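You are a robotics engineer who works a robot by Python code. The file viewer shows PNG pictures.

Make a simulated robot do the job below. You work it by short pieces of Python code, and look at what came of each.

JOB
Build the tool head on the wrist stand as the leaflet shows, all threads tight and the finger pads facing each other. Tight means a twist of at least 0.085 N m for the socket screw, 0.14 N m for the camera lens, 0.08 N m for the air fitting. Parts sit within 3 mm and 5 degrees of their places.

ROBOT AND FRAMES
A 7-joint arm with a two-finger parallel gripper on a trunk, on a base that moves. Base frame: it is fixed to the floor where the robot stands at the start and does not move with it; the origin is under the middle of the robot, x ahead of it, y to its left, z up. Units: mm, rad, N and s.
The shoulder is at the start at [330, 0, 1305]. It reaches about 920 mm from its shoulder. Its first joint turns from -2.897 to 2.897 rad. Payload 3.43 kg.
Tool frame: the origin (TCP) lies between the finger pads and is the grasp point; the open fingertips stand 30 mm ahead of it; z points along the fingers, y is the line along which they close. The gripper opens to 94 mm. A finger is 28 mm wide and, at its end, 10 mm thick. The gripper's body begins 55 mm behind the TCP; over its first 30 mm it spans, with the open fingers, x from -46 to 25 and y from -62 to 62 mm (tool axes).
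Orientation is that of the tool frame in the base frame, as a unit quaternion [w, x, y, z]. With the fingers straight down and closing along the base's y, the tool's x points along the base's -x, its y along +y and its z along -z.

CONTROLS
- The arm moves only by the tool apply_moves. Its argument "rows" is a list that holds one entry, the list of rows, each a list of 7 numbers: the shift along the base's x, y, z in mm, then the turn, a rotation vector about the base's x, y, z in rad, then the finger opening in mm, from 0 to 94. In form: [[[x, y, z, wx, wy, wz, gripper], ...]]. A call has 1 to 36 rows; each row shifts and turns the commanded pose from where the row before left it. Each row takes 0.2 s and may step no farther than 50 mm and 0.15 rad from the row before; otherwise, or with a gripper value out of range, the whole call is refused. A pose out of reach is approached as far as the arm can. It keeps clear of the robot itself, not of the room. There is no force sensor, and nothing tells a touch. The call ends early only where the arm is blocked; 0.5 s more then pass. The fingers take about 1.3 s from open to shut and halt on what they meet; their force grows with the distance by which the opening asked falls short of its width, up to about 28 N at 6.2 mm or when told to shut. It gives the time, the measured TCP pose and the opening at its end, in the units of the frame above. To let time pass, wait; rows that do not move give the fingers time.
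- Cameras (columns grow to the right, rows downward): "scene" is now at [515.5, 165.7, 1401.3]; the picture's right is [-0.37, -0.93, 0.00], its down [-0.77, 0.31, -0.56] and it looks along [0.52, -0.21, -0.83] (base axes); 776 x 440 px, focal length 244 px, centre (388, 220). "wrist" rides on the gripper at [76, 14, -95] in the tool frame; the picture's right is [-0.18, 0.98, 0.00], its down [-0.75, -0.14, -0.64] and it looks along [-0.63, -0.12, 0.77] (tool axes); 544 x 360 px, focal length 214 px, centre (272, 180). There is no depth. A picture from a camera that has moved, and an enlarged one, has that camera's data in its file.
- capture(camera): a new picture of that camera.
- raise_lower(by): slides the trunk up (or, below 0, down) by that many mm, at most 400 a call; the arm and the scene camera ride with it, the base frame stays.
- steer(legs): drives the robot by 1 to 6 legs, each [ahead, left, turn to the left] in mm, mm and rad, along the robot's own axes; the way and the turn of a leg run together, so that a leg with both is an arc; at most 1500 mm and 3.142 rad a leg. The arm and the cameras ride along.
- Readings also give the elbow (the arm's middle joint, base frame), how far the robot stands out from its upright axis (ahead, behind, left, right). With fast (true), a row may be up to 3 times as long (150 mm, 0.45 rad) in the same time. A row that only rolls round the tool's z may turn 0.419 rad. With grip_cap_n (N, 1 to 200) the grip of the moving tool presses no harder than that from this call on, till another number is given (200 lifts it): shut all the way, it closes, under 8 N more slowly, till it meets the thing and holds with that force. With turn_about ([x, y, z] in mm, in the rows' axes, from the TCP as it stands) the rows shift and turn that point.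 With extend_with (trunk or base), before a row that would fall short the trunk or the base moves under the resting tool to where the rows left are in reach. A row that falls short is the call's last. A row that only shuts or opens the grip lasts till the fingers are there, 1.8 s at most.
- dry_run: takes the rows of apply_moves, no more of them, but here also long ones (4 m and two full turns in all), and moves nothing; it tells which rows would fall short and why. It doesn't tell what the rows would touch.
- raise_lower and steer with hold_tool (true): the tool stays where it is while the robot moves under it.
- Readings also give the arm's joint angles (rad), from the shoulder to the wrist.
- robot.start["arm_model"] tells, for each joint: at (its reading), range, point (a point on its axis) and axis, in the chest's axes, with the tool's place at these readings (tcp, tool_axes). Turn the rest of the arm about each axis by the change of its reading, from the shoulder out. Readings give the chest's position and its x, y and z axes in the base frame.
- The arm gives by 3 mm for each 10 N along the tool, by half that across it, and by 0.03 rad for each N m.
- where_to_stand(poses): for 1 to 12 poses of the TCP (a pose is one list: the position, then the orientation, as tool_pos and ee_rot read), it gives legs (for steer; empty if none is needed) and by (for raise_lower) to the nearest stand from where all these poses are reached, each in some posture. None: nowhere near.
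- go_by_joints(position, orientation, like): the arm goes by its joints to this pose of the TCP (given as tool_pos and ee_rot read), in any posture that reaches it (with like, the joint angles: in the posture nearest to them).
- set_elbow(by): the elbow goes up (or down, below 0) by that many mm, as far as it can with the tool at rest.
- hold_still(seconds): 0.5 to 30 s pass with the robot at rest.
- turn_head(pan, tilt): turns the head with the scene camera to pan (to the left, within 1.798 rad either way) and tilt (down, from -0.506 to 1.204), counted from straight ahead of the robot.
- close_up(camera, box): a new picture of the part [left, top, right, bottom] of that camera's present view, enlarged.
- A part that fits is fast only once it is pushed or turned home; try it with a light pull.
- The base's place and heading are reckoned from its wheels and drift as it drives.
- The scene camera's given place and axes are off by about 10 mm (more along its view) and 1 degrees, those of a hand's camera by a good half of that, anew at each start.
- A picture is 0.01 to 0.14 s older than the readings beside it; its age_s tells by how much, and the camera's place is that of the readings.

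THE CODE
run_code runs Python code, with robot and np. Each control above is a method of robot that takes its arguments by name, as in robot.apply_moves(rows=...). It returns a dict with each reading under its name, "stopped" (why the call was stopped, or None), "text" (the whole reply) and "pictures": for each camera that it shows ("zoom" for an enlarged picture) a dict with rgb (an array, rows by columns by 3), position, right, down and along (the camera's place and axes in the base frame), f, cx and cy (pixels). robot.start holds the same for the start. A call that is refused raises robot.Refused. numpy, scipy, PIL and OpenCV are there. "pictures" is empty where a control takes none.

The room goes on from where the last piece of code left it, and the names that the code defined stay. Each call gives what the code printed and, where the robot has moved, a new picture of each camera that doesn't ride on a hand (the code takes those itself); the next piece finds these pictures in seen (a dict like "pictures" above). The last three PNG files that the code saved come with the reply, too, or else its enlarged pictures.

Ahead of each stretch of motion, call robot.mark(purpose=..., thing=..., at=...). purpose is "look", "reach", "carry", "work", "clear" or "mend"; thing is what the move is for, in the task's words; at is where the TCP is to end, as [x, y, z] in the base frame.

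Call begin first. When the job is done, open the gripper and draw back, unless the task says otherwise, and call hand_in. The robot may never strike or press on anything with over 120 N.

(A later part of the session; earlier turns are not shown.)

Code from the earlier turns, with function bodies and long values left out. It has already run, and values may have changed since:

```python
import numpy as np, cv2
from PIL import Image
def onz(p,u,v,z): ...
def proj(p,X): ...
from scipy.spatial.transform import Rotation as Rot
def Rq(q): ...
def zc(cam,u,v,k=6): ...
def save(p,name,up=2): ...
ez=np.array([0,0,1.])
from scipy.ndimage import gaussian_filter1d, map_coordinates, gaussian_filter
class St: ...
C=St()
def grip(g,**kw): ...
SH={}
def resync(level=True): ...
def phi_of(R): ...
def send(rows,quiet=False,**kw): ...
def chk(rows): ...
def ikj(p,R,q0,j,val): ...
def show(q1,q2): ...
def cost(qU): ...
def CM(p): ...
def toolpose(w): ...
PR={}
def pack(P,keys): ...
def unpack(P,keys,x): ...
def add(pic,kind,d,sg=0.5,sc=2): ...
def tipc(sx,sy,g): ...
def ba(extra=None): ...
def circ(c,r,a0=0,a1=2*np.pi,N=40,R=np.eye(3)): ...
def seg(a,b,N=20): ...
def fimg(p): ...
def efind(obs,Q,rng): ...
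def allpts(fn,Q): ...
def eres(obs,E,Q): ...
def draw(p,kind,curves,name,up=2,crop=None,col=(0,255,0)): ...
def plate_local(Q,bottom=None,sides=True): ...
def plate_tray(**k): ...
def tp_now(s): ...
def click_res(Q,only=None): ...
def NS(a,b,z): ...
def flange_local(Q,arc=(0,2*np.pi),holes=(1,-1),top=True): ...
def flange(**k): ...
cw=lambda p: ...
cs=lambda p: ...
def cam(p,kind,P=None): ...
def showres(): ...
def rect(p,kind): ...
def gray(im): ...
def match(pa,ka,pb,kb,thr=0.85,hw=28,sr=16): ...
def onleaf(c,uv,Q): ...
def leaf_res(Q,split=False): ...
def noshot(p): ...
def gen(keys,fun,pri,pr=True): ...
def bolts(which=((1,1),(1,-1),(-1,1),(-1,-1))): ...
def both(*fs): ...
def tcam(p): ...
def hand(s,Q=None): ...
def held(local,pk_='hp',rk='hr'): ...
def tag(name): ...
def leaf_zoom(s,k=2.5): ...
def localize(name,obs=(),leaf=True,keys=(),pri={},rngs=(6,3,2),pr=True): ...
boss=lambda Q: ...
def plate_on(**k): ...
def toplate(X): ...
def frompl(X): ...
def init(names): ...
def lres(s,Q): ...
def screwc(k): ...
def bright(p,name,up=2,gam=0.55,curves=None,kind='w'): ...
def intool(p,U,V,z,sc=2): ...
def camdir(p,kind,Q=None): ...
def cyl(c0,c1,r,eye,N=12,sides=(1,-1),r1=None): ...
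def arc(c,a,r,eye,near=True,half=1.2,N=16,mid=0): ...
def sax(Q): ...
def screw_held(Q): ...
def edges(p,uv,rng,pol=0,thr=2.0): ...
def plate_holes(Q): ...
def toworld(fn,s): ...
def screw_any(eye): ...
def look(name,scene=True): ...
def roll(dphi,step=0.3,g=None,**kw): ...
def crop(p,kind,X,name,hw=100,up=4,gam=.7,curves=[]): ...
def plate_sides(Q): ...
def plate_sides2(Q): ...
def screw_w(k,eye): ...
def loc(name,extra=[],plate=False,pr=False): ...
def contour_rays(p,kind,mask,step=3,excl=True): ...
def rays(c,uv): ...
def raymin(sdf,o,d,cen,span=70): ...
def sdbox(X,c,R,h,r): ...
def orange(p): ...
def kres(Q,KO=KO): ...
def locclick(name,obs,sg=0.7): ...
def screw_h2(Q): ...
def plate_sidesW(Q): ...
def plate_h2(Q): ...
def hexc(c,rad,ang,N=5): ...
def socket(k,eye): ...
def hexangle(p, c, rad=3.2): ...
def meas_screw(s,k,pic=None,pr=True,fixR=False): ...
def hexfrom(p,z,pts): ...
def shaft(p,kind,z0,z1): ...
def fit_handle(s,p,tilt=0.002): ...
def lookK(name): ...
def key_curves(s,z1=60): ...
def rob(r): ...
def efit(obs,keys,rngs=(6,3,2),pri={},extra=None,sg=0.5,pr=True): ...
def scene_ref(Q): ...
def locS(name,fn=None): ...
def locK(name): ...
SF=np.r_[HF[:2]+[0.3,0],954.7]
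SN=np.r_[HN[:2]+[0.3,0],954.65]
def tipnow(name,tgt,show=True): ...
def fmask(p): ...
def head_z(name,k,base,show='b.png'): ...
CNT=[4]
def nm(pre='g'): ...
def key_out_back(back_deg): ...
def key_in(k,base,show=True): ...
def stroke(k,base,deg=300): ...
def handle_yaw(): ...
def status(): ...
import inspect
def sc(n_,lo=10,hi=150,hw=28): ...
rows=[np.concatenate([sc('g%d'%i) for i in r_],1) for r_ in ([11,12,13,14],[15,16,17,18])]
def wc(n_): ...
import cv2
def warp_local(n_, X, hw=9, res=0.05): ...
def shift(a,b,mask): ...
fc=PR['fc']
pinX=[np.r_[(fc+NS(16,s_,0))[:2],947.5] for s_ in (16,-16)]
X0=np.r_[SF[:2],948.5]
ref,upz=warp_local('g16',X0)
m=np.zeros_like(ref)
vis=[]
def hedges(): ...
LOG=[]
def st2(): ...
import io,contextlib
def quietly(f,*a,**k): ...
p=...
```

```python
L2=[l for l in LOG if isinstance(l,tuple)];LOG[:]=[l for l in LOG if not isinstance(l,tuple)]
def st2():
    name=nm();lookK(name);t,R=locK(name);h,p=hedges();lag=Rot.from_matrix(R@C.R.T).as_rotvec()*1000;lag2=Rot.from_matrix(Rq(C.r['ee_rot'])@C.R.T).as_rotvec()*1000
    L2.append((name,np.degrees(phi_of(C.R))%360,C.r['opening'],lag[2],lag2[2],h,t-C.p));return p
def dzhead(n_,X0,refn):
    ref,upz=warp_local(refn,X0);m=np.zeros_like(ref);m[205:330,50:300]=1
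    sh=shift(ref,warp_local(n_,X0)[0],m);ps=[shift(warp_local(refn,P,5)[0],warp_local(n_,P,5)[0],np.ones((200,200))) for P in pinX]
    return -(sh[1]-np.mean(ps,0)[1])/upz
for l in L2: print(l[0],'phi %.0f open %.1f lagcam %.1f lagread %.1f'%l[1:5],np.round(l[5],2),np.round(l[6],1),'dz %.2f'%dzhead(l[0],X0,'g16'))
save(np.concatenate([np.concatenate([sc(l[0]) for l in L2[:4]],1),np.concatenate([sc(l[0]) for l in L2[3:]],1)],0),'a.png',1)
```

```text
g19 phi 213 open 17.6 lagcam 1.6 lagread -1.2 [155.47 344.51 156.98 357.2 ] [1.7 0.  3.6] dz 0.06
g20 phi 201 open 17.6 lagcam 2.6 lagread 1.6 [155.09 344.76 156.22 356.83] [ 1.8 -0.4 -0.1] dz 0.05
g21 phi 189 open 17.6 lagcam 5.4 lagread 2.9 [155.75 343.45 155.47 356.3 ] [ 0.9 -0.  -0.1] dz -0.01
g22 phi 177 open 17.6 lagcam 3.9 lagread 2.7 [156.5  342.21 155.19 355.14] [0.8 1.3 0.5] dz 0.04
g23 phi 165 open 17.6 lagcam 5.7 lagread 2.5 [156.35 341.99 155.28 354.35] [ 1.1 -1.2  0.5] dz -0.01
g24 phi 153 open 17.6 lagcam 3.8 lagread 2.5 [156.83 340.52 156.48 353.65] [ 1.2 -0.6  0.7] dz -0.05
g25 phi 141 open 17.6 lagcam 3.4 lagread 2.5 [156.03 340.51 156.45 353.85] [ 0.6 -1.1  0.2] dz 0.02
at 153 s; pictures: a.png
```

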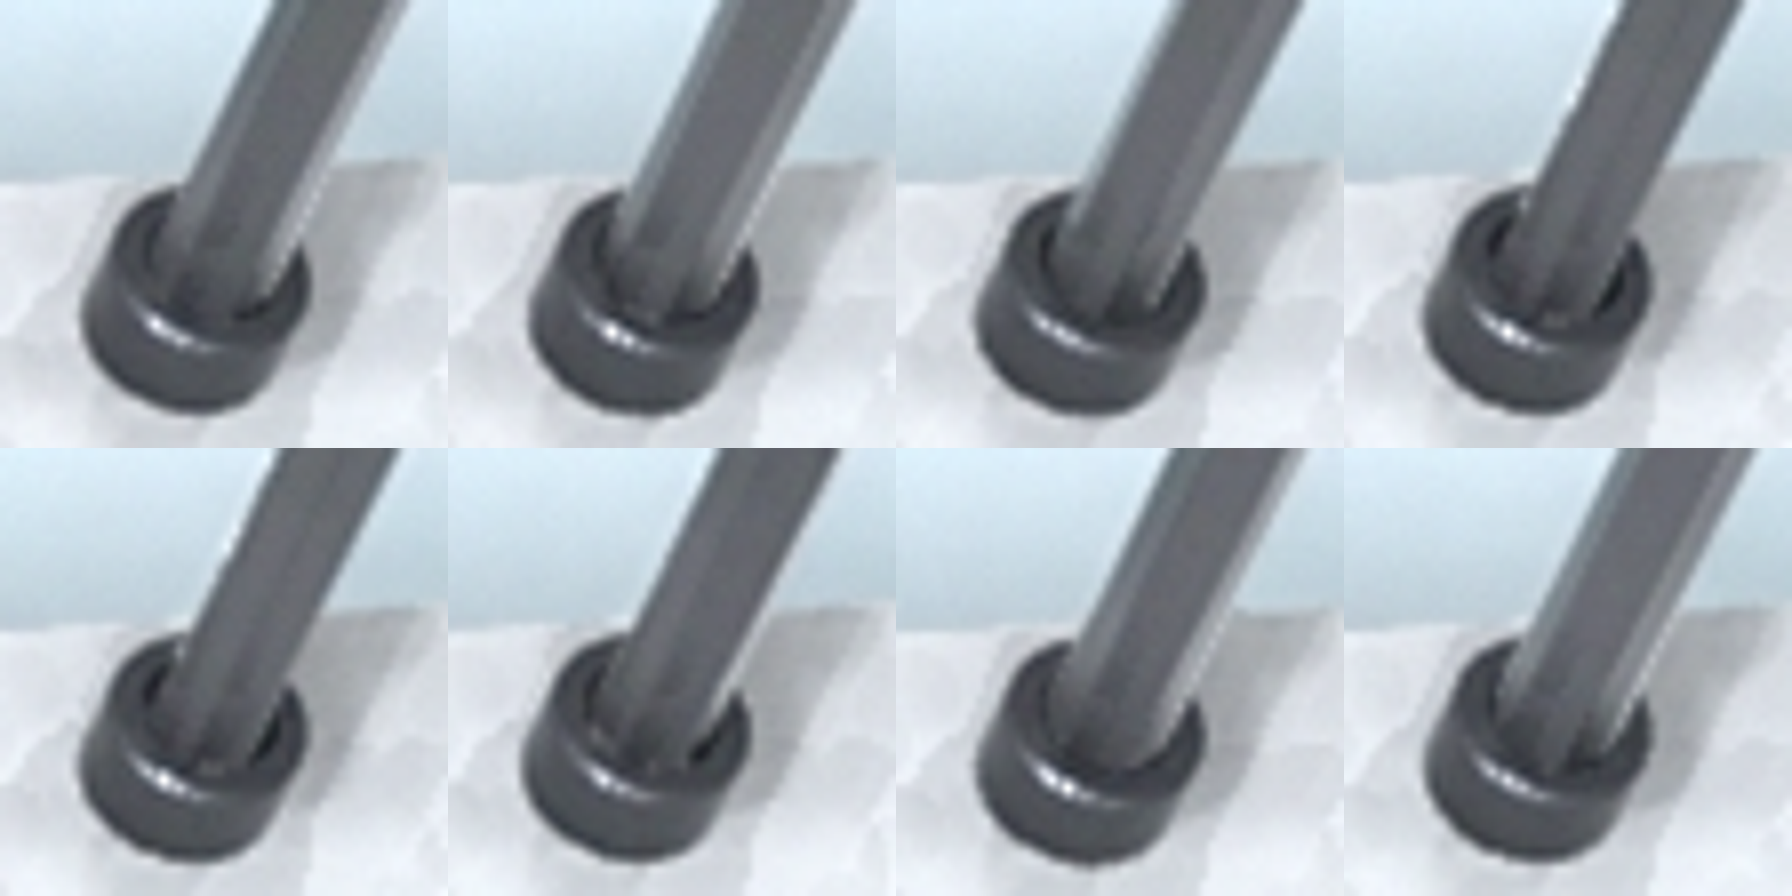

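```python
for i in range(1,26):
    s=SH['g%d'%i];t,R=hand(s);lag=Rot.from_matrix(R@s['cR'].T).as_rotvec()*1000;lag2=Rot.from_matrix(s['R']@s['cR'].T).as_rotvec()*1000
    tw,Rw=toolpose(s['w']);lag3=Rot.from_matrix(Rw@s['cR'].T).as_rotvec()*1000
    print(i,round(np.degrees(phi_of(s['cR']))%360),'cam',np.round(lag,1),'read',np.round(lag2,1),'pic',np.round(lag3,1),s['g'])
print([ (l['clock'],l['joint angles'][6]) if isinstance(l,dict) and 'clock' in l else None for l in LOG])
print(C.r['text'])
```

```text
1 152 cam [6.9 0.4 6.9] read [5.2 2.1 7.6] pic [5.2 1.7 7.2] 17.0
2 238 cam [-0.3  5.9  4.2] read [-1.4  3.8  5.3] pic [-0.1  7.1  6. ] 17.0
3 238 cam [-1.5  7.1  2.5] read [-0.2  6.3  2.7] pic [-0.1  8.5  2.7] 17.0
4 298 cam [-2.8  4.7 -2.7] read [-3.1  2.5 -4.5] pic [-2.6  4.6 -3.5] 17.0
5 239 cam [-6.   1.4 -2.1] read [-6.3 -0.3 -1.4] pic [-5.7  2.6 -0.4] 17.0
6 239 cam [-5.5  1.7 -0.3] read [-6.3 -0.3 -1.4] pic [-6.4  4.3  1.4] 17.0
7 299 cam [-6.9  1.7 -3.8] read [-5.6 -0.6 -3.5] pic [-8.3  0.1 -3.6] 17.0
8 239 cam [-7.3  1.9  1.1] read [-4.   4.9  0.5] pic [-6.1  5.3  1.6] 17.0
9 239 cam [-2.5  5.4  5.4] read [-4.7  6.8  5. ] pic [-1.9  8.   6.3] 17.0
10 299 cam [-12.    3.9   0.8] read [-11.8   4.5   0.9] pic [-13.    4.3   0.9] 17.0
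11 239 cam [-3.7  3.3  2.9] read [-3.3  3.   5. ] pic [-2.9  4.7  4.3] 17.0
12 239 cam [-8.3  6.9  0.9] read [-5.4  8.6  2.4] pic [-7.2  8.4  0.5] 17.0
13 299 cam [-10.6  -4.2   1.6] read [-10.7  -6.8   3.7] pic [-11.4  -4.3   2.4] 17.0
14 239 cam [-6.7  1.1 -1. ] read [-7.   1.6 -1.4] pic [-5.6  2.7 -0.9] 17.0
15 239 cam [-5.8 -1.5  6. ] read [-5.6 -2.1  5. ] pic [-6.9  0.4  6.5] 17.0
16 299 cam [-5.2  0.1  9.1] read [-4.4  1.   9.3] pic [-4.8 -1.2  8.3] 17.4
17 213 cam [-3.1  4.3  5. ] read [-4.5  3.4  1.1] pic [-3.   5.6  4.8] 17.6
18 213 cam [-4.5  3.1  1.6] read [-6.2  1.2 -1.2] pic [-3.4  1.9  0.1] 17.6
19 213 cam [-4.5  3.1  1.6] read [-6.2  1.2 -1.2] pic [-3.4  1.9  0.1] 17.6
20 201 cam [-1.6  5.5  2.6] read [-4.2  5.9  1.6] pic [-1.5  6.8  2.2] 17.6
21 189 cam [-4.6 -0.6  5.4] read [-6.   0.4  2.9] pic [-4.9  1.8  4.2] 17.6
22 177 cam [1.1 2.7 3.9] read [0.4 2.  2.7] pic [1.5 3.6 3.8] 17.6
23 165 cam [ 4.1 -3.4  5.7] read [ 1.9 -0.6  2.5] pic [ 3.6 -2.5  3.6] 17.6
24 153 cam [-0.7 -3.2  3.8] read [-3.4 -3.   2.5] pic [-1.7 -1.1  3. ] 17.6
25 141 cam [ 2.5 -5.1  3.4] read [-1.9 -3.5  2.5] pic [ 1.2 -2.2  1.7] 17.6
[None, None, None, None, None, None]
clock: 153.0
tool_pos: [1048.5, -58.0, 1082.3]
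ee_rot: [0.0, 0.883, -0.47, 0.002]
opening: 17.6
joint angles: [1.246, 1.531, -1.665, 2.309, 1.477, -1.525, -1.096]
elbow: [799.1, -297.7, 1305.7]
joints allow a turn about the tool's z of: [4.189, -1.92]
trunk travel left (down, up): [-517.0, 93.0]
robot x, y, heading: [318.3, 43.4, 0.001]
stands out: [786.0, 450.0, 303.0, 408.0]
chest position: [647.8, 43.9, 1323.7]
chest axes: [[1.0, -0.0004, 0.0], [0.0004, 1.0, 0.0], [0.0, 0.0, 1.0]]
head pan, tilt: [-0.382, 0.983]
at 153 s; pictures: none, as the robot has not moved
```

```python
def topview(p,X,kind='s',hw=6,res=0.03,lo=35,hi=125):
    c=cam(p,kind);g=np.arange(-hw,hw,res);A,B=np.meshgrid(g,-g);n=NS(1,0,0);e=NS(0,1,0);P=X+B[...,None]*n-A[...,None]*e
    uv=np.array(proj(c,P.reshape(-1,3)));uv=uv if uv.shape[1]==2 else uv.T
    im=cv2.remap(p['rgb'].astype(np.float32).mean(2),uv[:,0].reshape(A.shape).astype(np.float32),uv[:,1].reshape(A.shape).astype(np.float32),cv2.INTER_CUBIC)
    return im if lo is None else (np.clip((im-lo)/(hi-lo),0,1)*255).astype(np.uint8)
XF=np.r_[SF[:2],951.0]
names=['g14','g16','g17','g19','g20','g21','g22','g23','g24','g25']
ims=[topview(SH[n_]['sz'][0],XF+(0.45*ez if n_=='g14' else 0)) for n_ in names]
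save(np.concatenate([np.concatenate(ims[:5],1),np.concatenate(ims[5:],1)],0),'a.png',1)
print(PR['hexR'],SH['g25']['sz'][0]['f'],SH['g25']['sz'][0]['rgb'].shape)
```

```text
3.6561092892171017 1460.8 (440, 776, 3)
at 153 s; pictures: a.png
```

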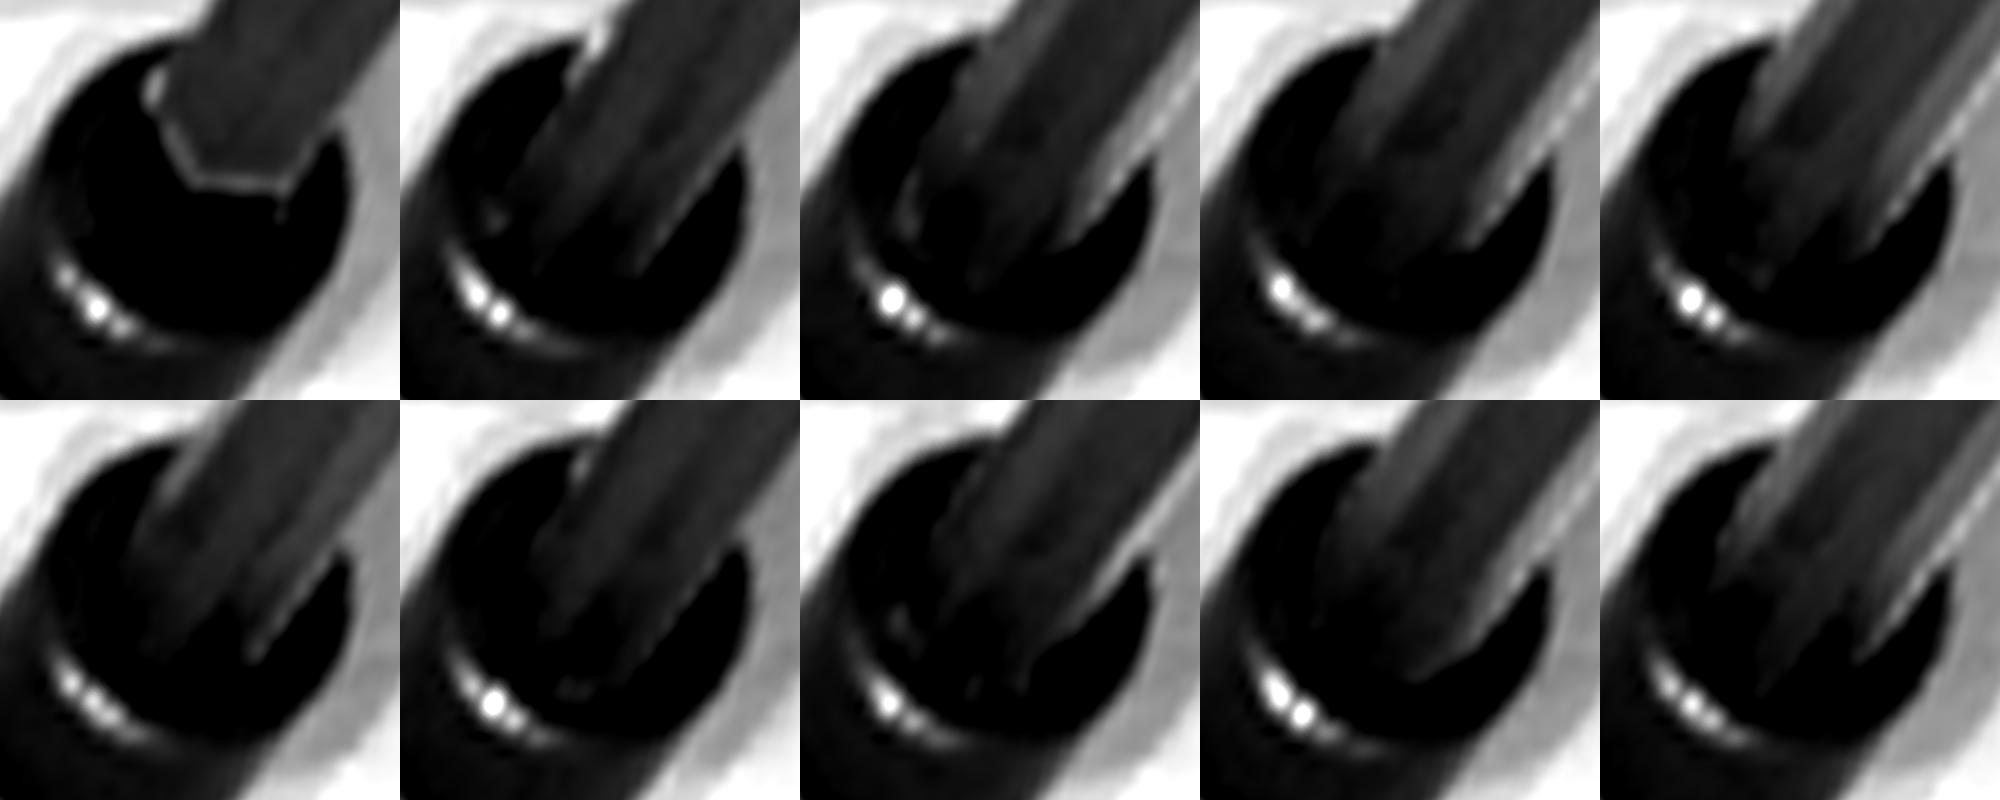

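```python
ims=[topview(SH[n_]['sz'][0],XF+(0.45*ez if n_=='g14' else 0),lo=5,hi=65) for n_ in names]
save(np.concatenate([np.concatenate(ims[:5],1),np.concatenate(ims[5:],1)],0),'a.png',1)
```

```text
at 153 s; pictures: a.png
```

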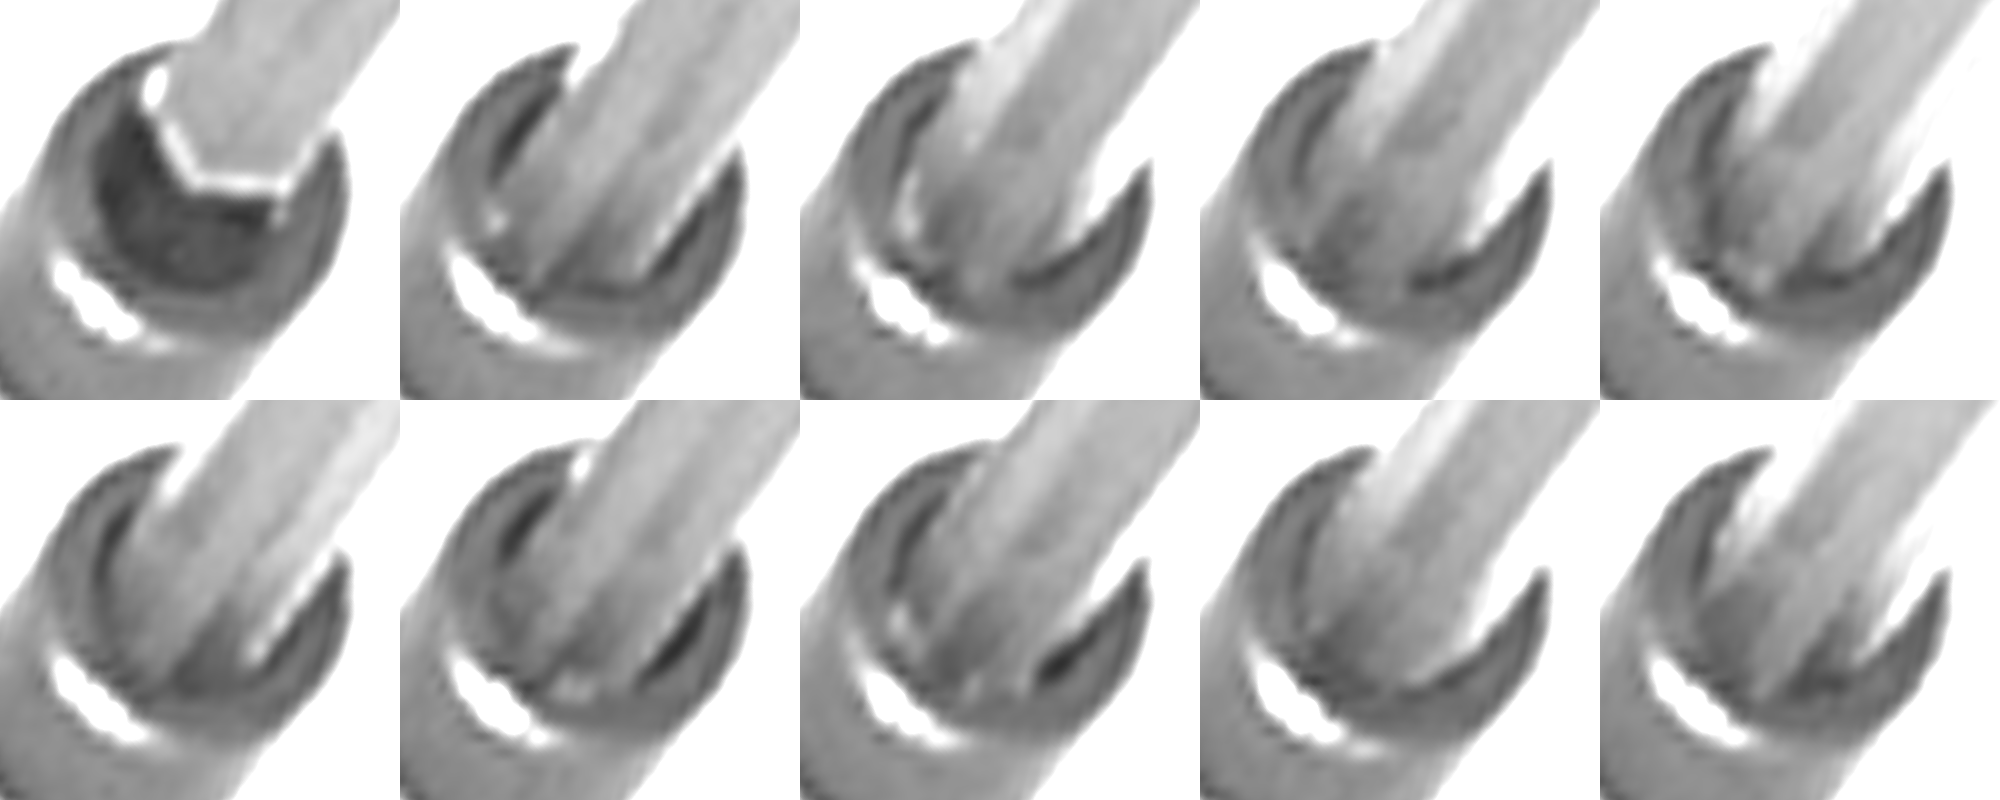

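```python
robot.mark(purpose='work',thing='far socket screw with the hex key',at=list(C.p))
L2=[]
send([[0,0,0,0,0,0,0]],quiet=True,grip_cap_n=4);quietly(st2)
for i in range(2):
    ax=-C.R[:,2];send([[0,0,0]+list(ax*-np.radians(4))+[0]]*2,quiet=True);p=quietly(st2)
    if C.r['opening']>18.6: break
for l in L2: print(l[0],'phi %.0f open %.1f lagcam %.1f lagread %.1f'%l[1:5],np.round(l[5],2),np.round(l[6],1),'dz %.2f'%dzhead(l[0],X0,'g16'))
save(np.concatenate([wc(l[0]) for l in L2],1),'a.png',1)
```

```text
g26 phi 141 open 17.8 lagcam 0.6 lagread -0.2 [156.28 340.55 156.31 353.84] [ 0.9 -1.2  0.1] dz 0.01
g27 phi 133 open 17.9 lagcam 3.9 lagread 1.5 [155.06 340.06 154.65 354.3 ] [ 1.3 -1.2 -0. ] dz 0.03
g28 phi 125 open 17.8 lagcam 6.4 lagread 7.4 [155.   340.7  153.81 354.2 ] [ 1.1 -1.2 -0.5] dz -0.00
at 155 s; pictures: scene, a.png
```

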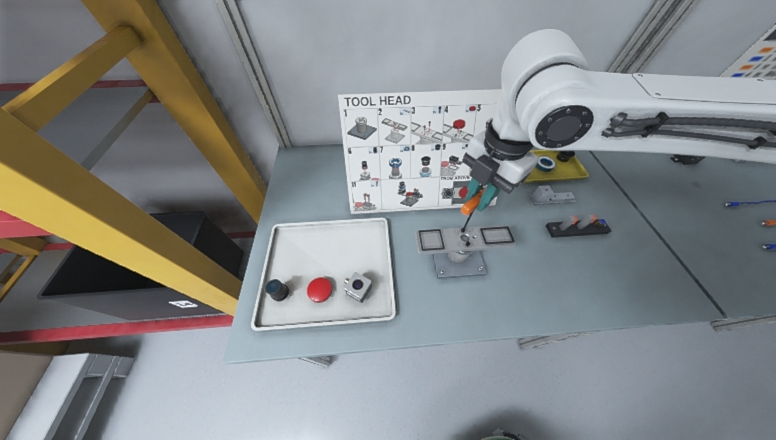

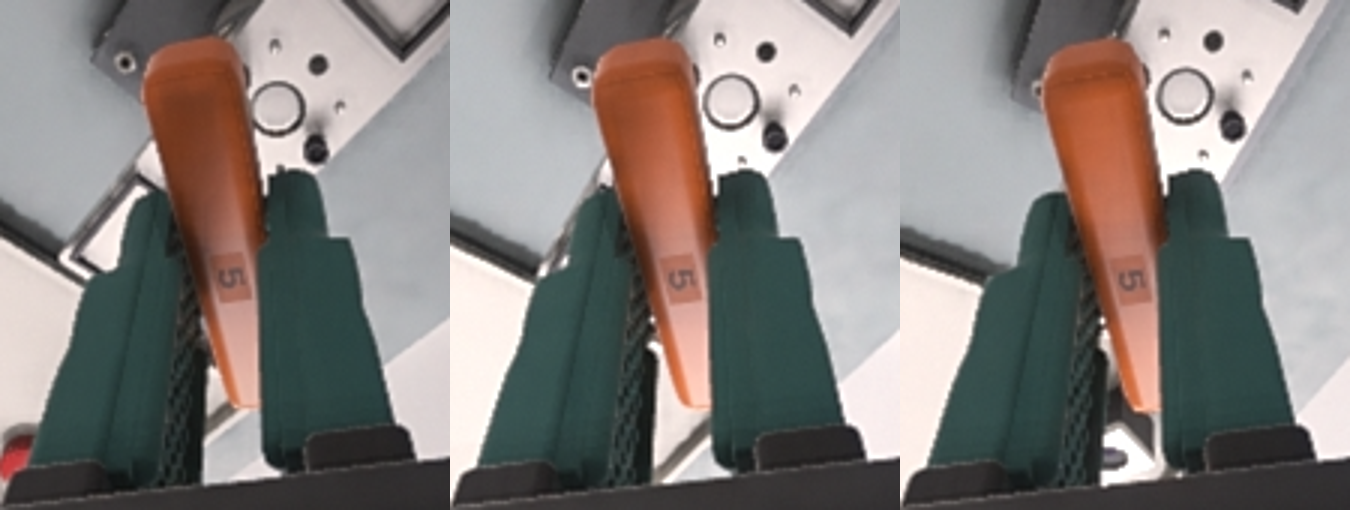

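```python
L2=[]
for i in range(4):
    ax=-C.R[:,2];send([[0,0,0]+list(ax*-np.radians(6))+[0]]*2,quiet=True);p=quietly(st2)
    if C.r['opening']>18.6: break
for l in L2: print(l[0],'phi %.0f open %.1f lagcam %.1f lagread %.1f'%l[1:5],np.round(l[5],2),np.round(l[6],1),'dz %.2f'%dzhead(l[0],X0,'g16'))
save(np.concatenate([wc(l[0]) for l in L2],1),'a.png',1)
```

```text
g29 phi 113 open 17.8 lagcam 7.3 lagread 6.2 [153.88 343.7  151.96 366.63] [ 0.6 -0.8 -0.8] dz -0.01
g30 phi 101 open 17.8 lagcam 5.7 lagread 0.5 [153.3  354.33 151.72 353.83] [ 0.8 -0.8 -0.9] dz -0.03
g31 phi 89 open 17.9 lagcam 7.7 lagread 3.7 [151.84 369.16 149.76 355.25] [ 0.4 -1.4 -0.6] dz -0.00
g32 phi 77 open 18.2 lagcam 10.0 lagread 5.1 [149.43 364.62 144.48 356.33] [ 0.7 -1.3 -0.6] dz -0.04
at 158 s; pictures: scene, a.png
```

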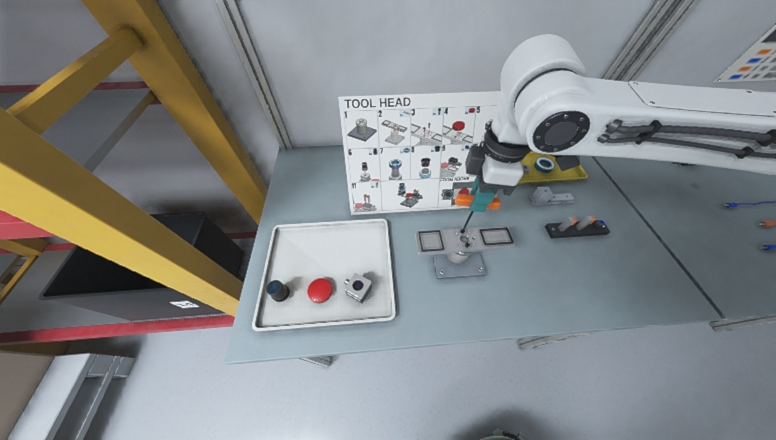

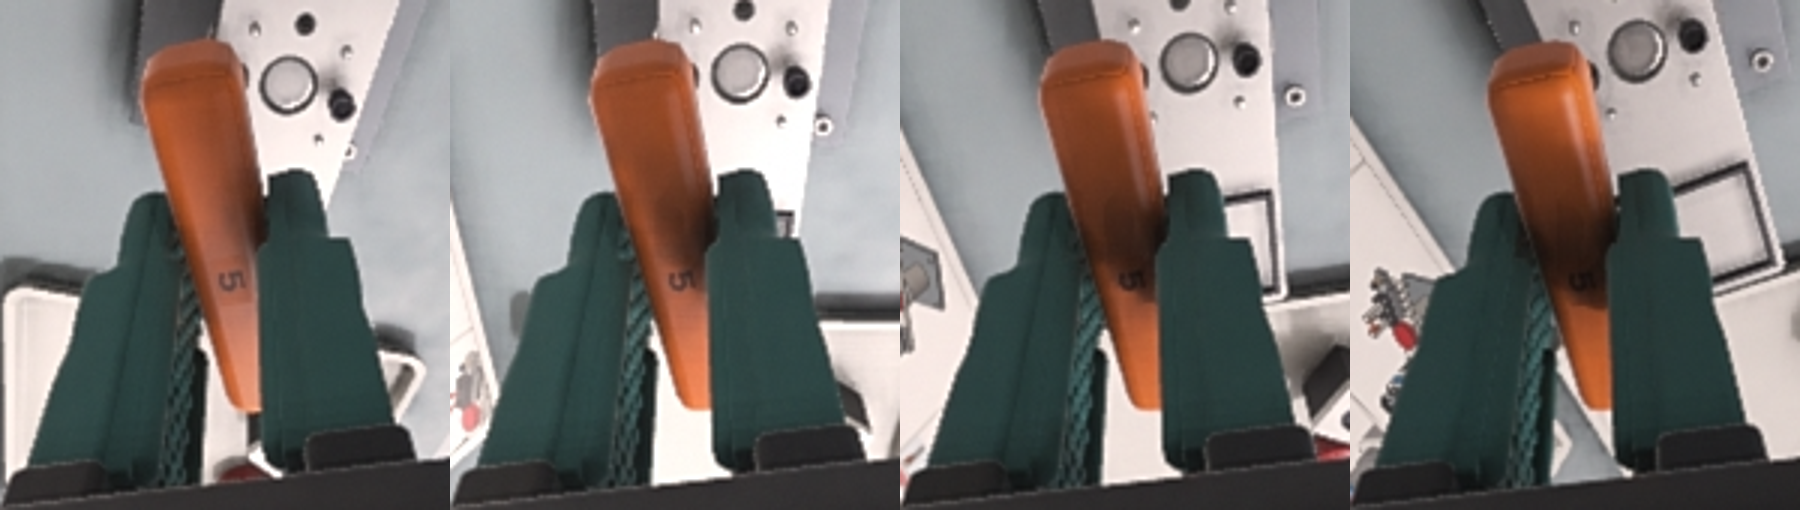

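```python
L2=[]
for i in range(2):
    ax=-C.R[:,2];send([[0,0,0]+list(ax*-np.radians(4))+[0]]*2,quiet=True);p=quietly(st2)
    if C.r['opening']>19.0: break
for l in L2: print(l[0],'phi %.0f open %.1f lagcam %.1f lagread %.1f'%l[1:5],np.round(l[5],2),np.round(l[6],1),'dz %.2f'%dzhead(l[0],X0,'g16'))
save(np.concatenate([wc(l[0]) for l in L2],1),'a.png',1)
```

```text
g33 phi 69 open 18.5 lagcam 11.2 lagread 8.8 [147.13 341.04 141.07 353.23] [ 0.4 -1.1 -0.6] dz -0.02
g34 phi 61 open 18.4 lagcam 10.0 lagread 8.7 [146.16 337.75 137.17 350.83] [ 0.6 -0.7 -0.6] dz -0.05
at 159 s; pictures: scene, a.png
```

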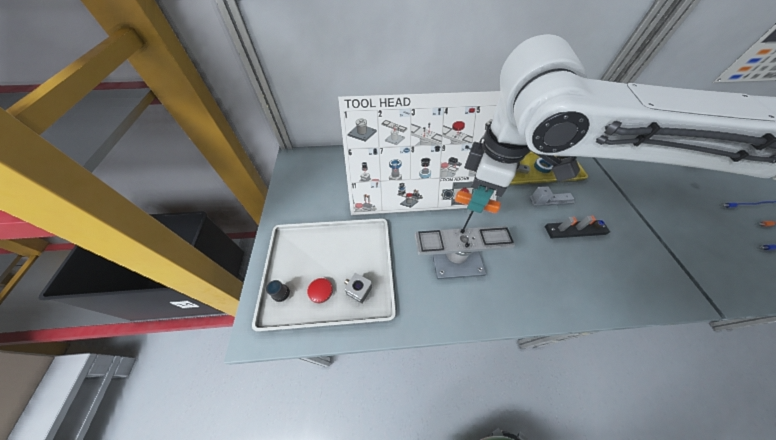

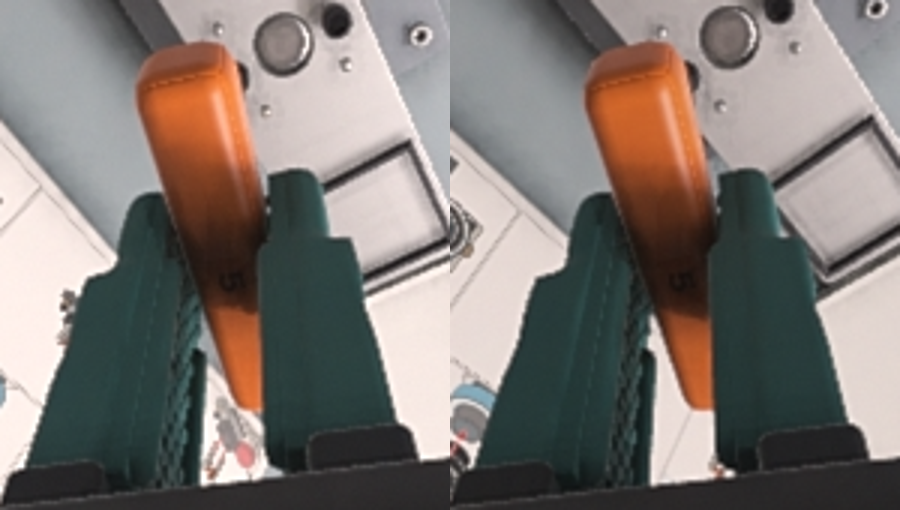

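```python
L2=[]
for i in range(3):
    ax=-C.R[:,2];send([[0,0,0]+list(ax*-np.radians(6))+[0]]*2,quiet=True);p=quietly(st2)
    if C.r['opening']>19.4: break
for l in L2: print(l[0],'phi %.0f open %.1f lagcam %.1f lagread %.1f'%l[1:5],np.round(l[5],2),np.round(l[6],1),'dz %.2f'%dzhead(l[0],X0,'g16'))
save(np.concatenate([wc(l[0]) for l in L2],1),'a.png',1)
```

```text
g35 phi 49 open 19.3 lagcam 8.6 lagread 8.0 [139.91 329.78 128.56 345.42] [ 0.3 -0.6 -0.5] dz -0.03
g36 phi 37 open 20.5 lagcam 9.8 lagread 10.2 [126.96 310.88 108.49 331.35] [ 0.  -0.4 -0.3] dz -0.08
at 161 s; pictures: scene, a.png
```

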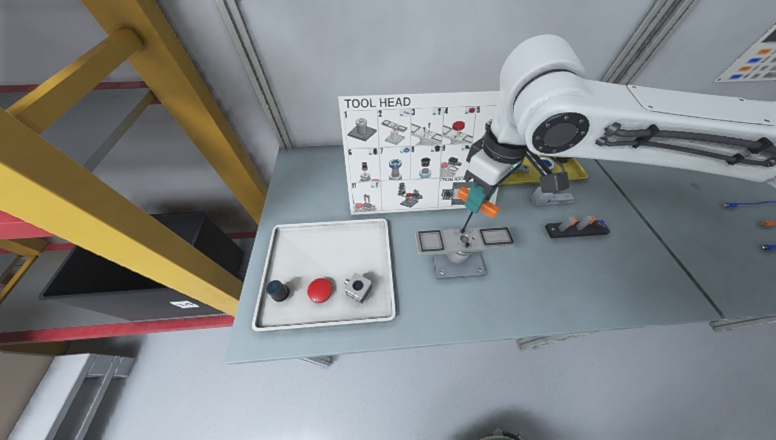

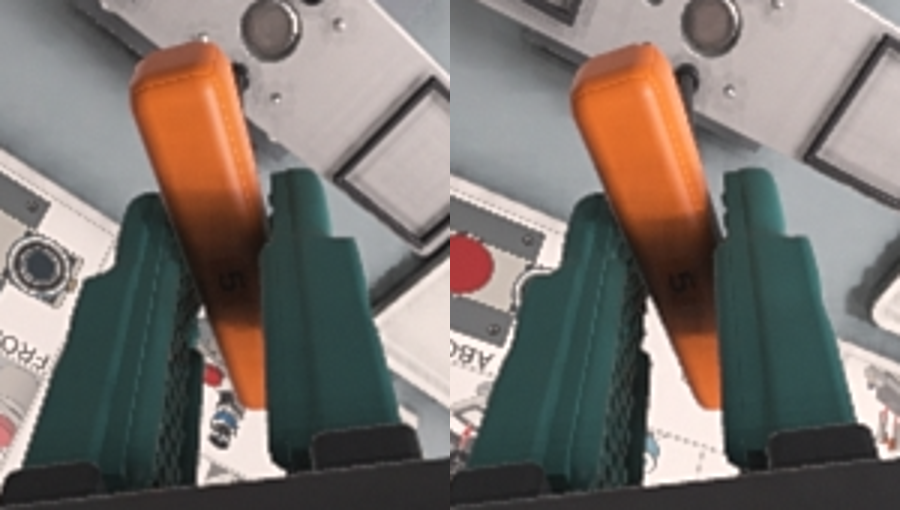

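```python
L2=[]
roll(-np.radians(80),0.3,quiet=True,grip_cap_n=12);p=quietly(st2)
for l in L2: print(l[0],'phi %.0f open %.1f lagcam %.1f lagread %.1f'%l[1:5],np.round(l[5],2),np.round(l[6],1),'dz %.2f'%dzhead(l[0],X0,'g16'))
save(np.concatenate([wc(l[0]) for l in L2],1),'a.png',1);print(C.r['joint angles'])
```

```text
g37 phi 317 open 22.0 lagcam 16.6 lagread 16.7 [106.75 287.49  85.36 313.59] [ 0.7  0.6 -0.8] dz 0.00
[1.246, 1.374, -1.588, 2.304, 1.41, -1.695, 2.084]
at 163 s; pictures: scene, a.png
```

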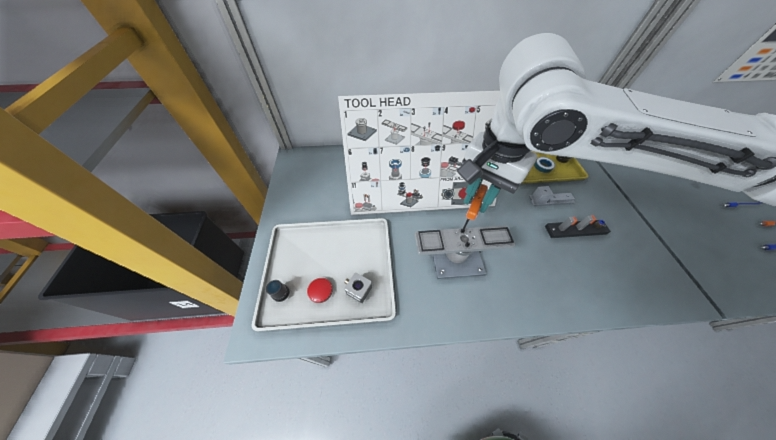

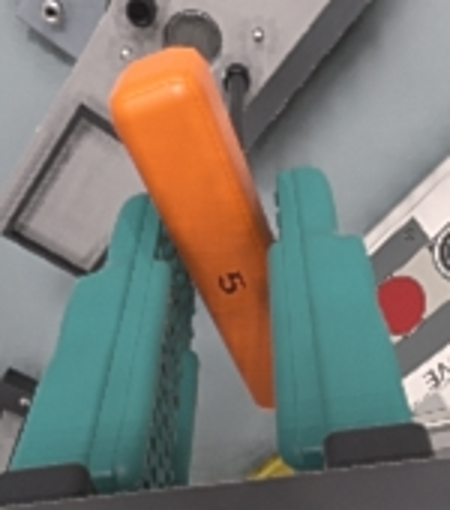

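```python
robot.mark(purpose='clear',thing='hex key out of the far screw',at=list(C.p+[0,0,12]))
roll(np.radians(14),0.12,quiet=True);print(C.r['opening'])
send([[0,0,0.7,0,0,0,0],[0,0,1.5,0,0,0,0],[0,0,3,0,0,0,0],[0,0,4,0,0,0,0],[0,0,2.8,0,0,0,0]],grip_cap_n=200)
name=nm();s=lookK(name);t,R=locK(name);X=t+R@PR['kt'];print(name,X-XF)
crop(s['sz'][0],'s',X,'a.png',hw=60,up=8,gam=.5,curves=key_curves(s)(PR));save(np.concatenate([wc('g14'),wc(name)],1),'b.png',1)
```

```text
17.3
t=166.1 cmd [1050.331  -57.411 1094.329] meas-cmd [-0.531  1.311 -0.929] rot(mrad) [-3.679  1.569  0.625] open 16.9 q [ 1.244  1.408 -1.564  2.311  1.456 -1.688  1.866] elb [801.4, -291.8, 1265.7] trunk 89.0 
leaf pts 73 d [ 1.608  0.335 -0.861  1.503  0.329  0.475] hand [1049.98   -56.239 1093.361] hand-cmd [-0.351  1.172 -0.968] rot [-3.471  1.171  0.523]
scene d [-0.402 -0.646  0.106]
g38 [-1.246  1.325  6.952]
at 166 s; pictures: scene, a.png, b.png
```

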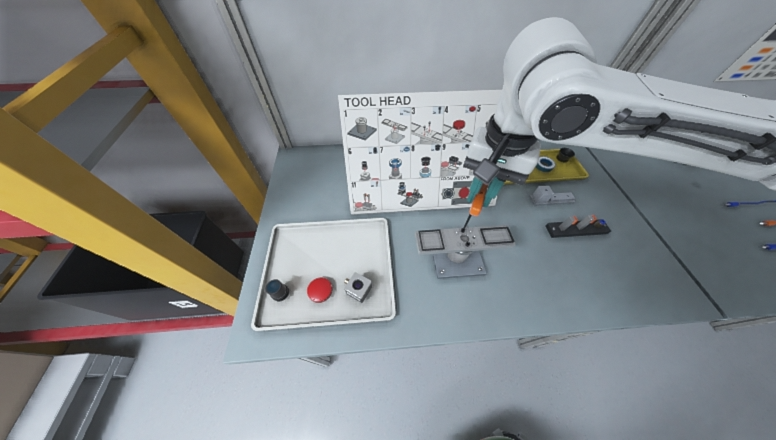

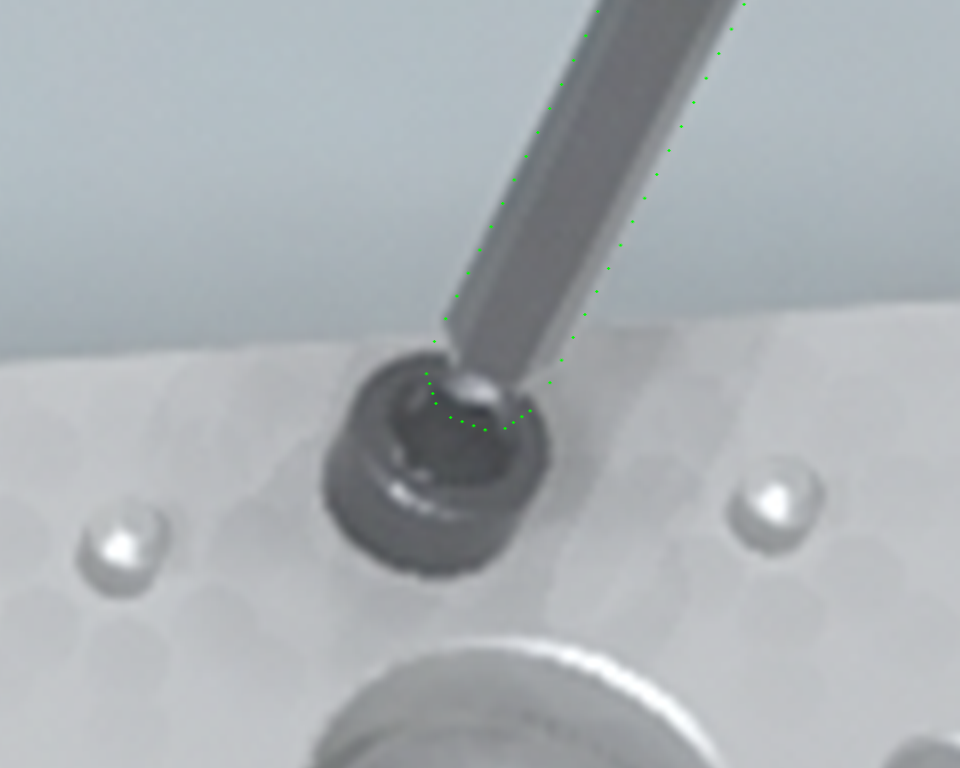

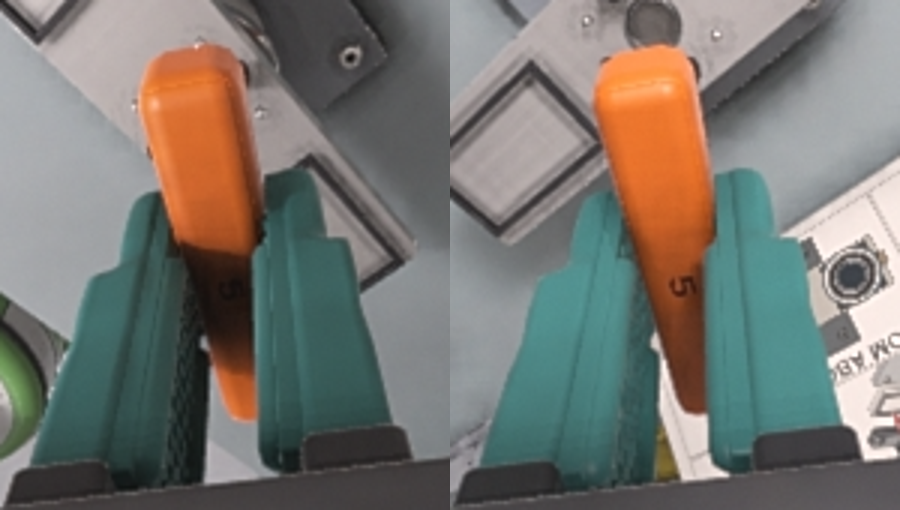

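```python
PR['kt']=np.array([-0.1,0.35,132.6]);gA=name
print(SN,PR['sN'])
tg=np.r_[SN[:2]+[0.2,0],1093.0];robot.mark(purpose='work',thing='near socket screw with the hex key',at=list(tg))
ph0=phi_of(C.R);dphi=np.radians(204.6)-ph0;d=tg-C.p
rows=[list(d*f_)+[0,0,a,0] for f_,a in ((.2,.08),(.35,.145),(.3,.145),(.15,.145))]
rest=dphi-.515;N=int(np.ceil(rest/0.4+.5));wv=np.ones(N);wv[-1]=.5;rows+=[[0,0,0,0,0,a,0] for a in wv/wv.sum()*rest]
send(rows)
name=nm();s=lookK(name);t,R=locK(name)
efit([(SH[n_]['sz'][0],'s',key_curves(SH[n_])) for n_ in (gA,name)],['kt','ktl'],pri={'kt':(PR['kt'].copy(),np.array([1.5,1.5,2])),'ktl':(PR['ktl'].copy(),0.01)},rngs=(8,4,2),pr=False,sg=1.5)
print(PR['kt'],PR['ktl']);er=tipnow(name,np.r_[SN[:2],PR['sN'][2]])
```

```text
[1015.083  -46.63   954.65 ] [1015.067  -46.64   954.62 ]
t=169.3 cmd [1015.283  -46.63  1093.   ] meas-cmd [-0.783 -0.27  -0.1  ] rot(mrad) [-2.512  7.852  4.778] open 16.9 q [ 1.29   1.552 -1.66   2.431  1.497 -1.532 -2.131] elb [786.6, -303.9, 1314.8] trunk 89.0 
leaf pts 0 d [-0.101  0.243  0.25   0.738  0.544 -0.029] hand [1014.179  -45.646 1092.737] hand-cmd [-1.103  0.984 -0.263] rot [1.089 9.419 3.31 ]
scene d [-0.431 -0.606  0.024]
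[  0.231   0.546 132.827] [0.005 0.003]
leaf pts 0 d [-0.101  0.243  0.25   0.738  0.544 -0.029] hand [1014.179  -45.646 1092.737] hand-cmd [-1.103  0.984 -0.263] rot [1.089 9.419 3.31 ]
scene d [-0.431 -0.606  0.024]
tip-target by wrist [-1.851  0.611  5.295] with head cam [-1.831  0.599  5.294] phi deg 204.79223029557932
at 169 s; pictures: scene, a.png
```

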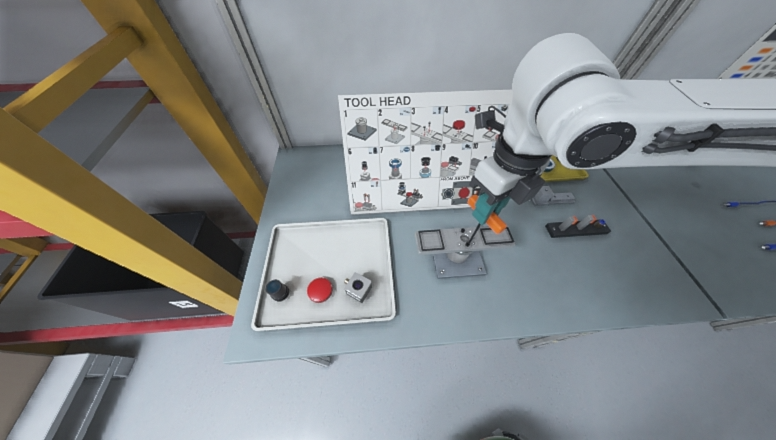

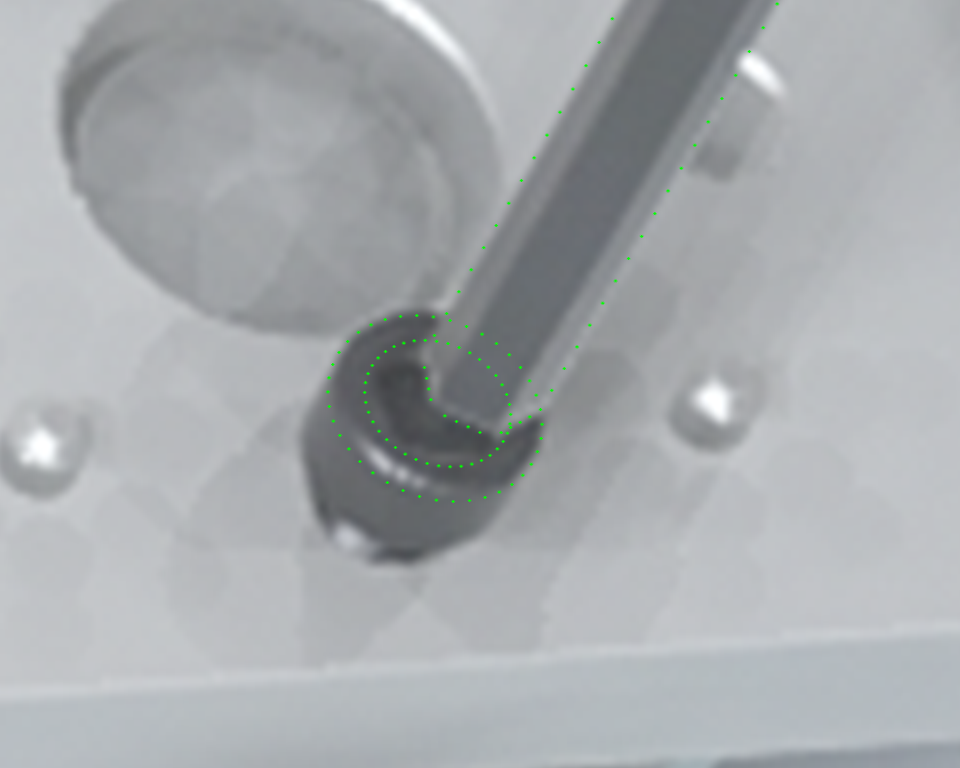

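```python
er=key_in('sN',SN);gN0='g%d'%CNT[0]
```

```text
leaf pts 0 d [-0.099  0.247  0.311  0.82   0.368 -0.107] hand [1014.197  -45.628 1092.785] hand-cmd [-1.085  1.002 -0.215] rot [1.171 9.243 3.232]
scene d [-0.433 -0.606  0.025]
tip-target by wrist [-1.809  0.64   5.343] with head cam [-1.835  0.615  5.332] phi deg 204.78774348743926
t=170.3 cmd [1017.118  -47.244 1083.468] meas-cmd [0.482 1.844 4.632] rot(mrad) [-2.641  9.848  2.783] open 16.9 q [ 1.283  1.545 -1.667  2.417  1.489 -1.532 -2.135] elb [790.2, -302.9, 1313.0] trunk 89.0 
leaf pts 0 d [ 0.297 -0.232  0.084 -0.166 -0.307  0.251] hand [1016.833  -45.225 1089.481] hand-cmd [-0.284  2.02   6.012] rot [-0.037 10.951  0.703]
scene d [-0.318 -0.692  0.111]
tip-target by wrist [0.596 0.888 2.037] with head cam [0.723 0.622 2.215] phi deg 204.64272926606563
at 170 s; pictures: scene, a.png
```

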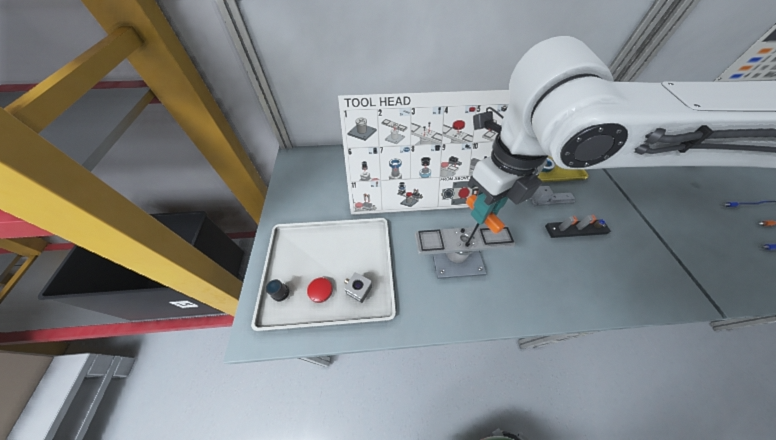

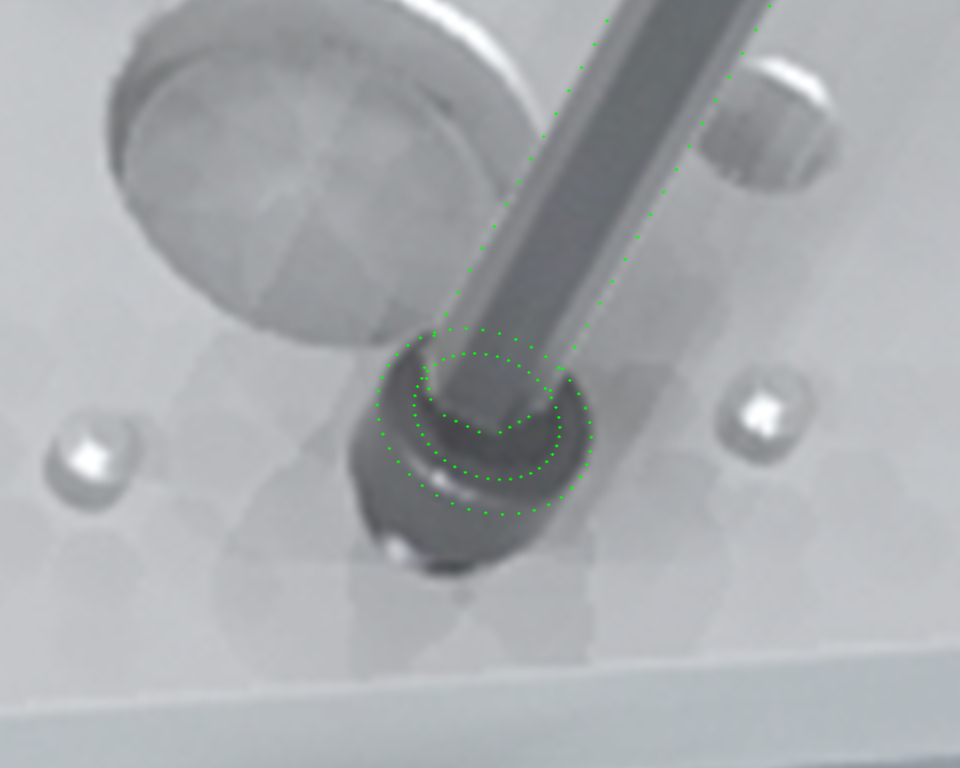

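```python
s=SH[gN0];t,R=hand(s);keep=PR['kt'].copy();kl=PR['ktl'].copy()
efit([(s['sz'][0],'s',key_curves(s))],['kt','ktl'],pri={'kt':(keep,np.array([1.,1.,1.])),'ktl':(kl,0.004)},rngs=(6,3,2),pr=False,sg=1.5)
X2=t+R@PR['kt'];PR['kt']=keep;PR['ktl']=kl;c=cam(s['sz'][0],'s');Xz=onz(c,*proj(c,X2),PR['sN'][2]);er=Xz-np.r_[SN[:2],PR['sN'][2]];print('err',er,'kt if so',R.T@(Xz-t))
send([[0,0,3,0,0,0,0],[-er[0]*.5,-er[1]*.5,3,0,0,0,0],[-er[0]*.5,-er[1]*.5,0,0,0,0,0]])
name=nm();s=lookK(name);er2=tipnow(name,np.r_[SN[:2],PR['sN'][2]])
```

```text
err [ 1.623 -0.708  0.   ] kt if so [  1.064   2.265 134.855]
t=171.3 cmd [1015.495  -46.537 1089.468] meas-cmd [ 0.905 -0.263 -0.668] rot(mrad) [-6.374  5.599  0.787] open 16.9 q [ 1.286  1.543 -1.67   2.429  1.482 -1.532 -2.126] elb [788.3, -302.6, 1309.6] trunk 89.0 
leaf pts 0 d [ 1.659 -0.947  0.586 -0.593 -0.51   0.917] hand [1016.833  -45.825 1088.204] hand-cmd [ 1.338  0.712 -1.264] rot [-3.655  6.294  2.54 ]
scene d [-0.282 -0.764  0.377]
tip-target by wrist [ 1.217 -0.197  0.756] with head cam [0.296 0.212 0.18 ] phi deg 204.7473405505033
at 171 s; pictures: scene, a.png
```

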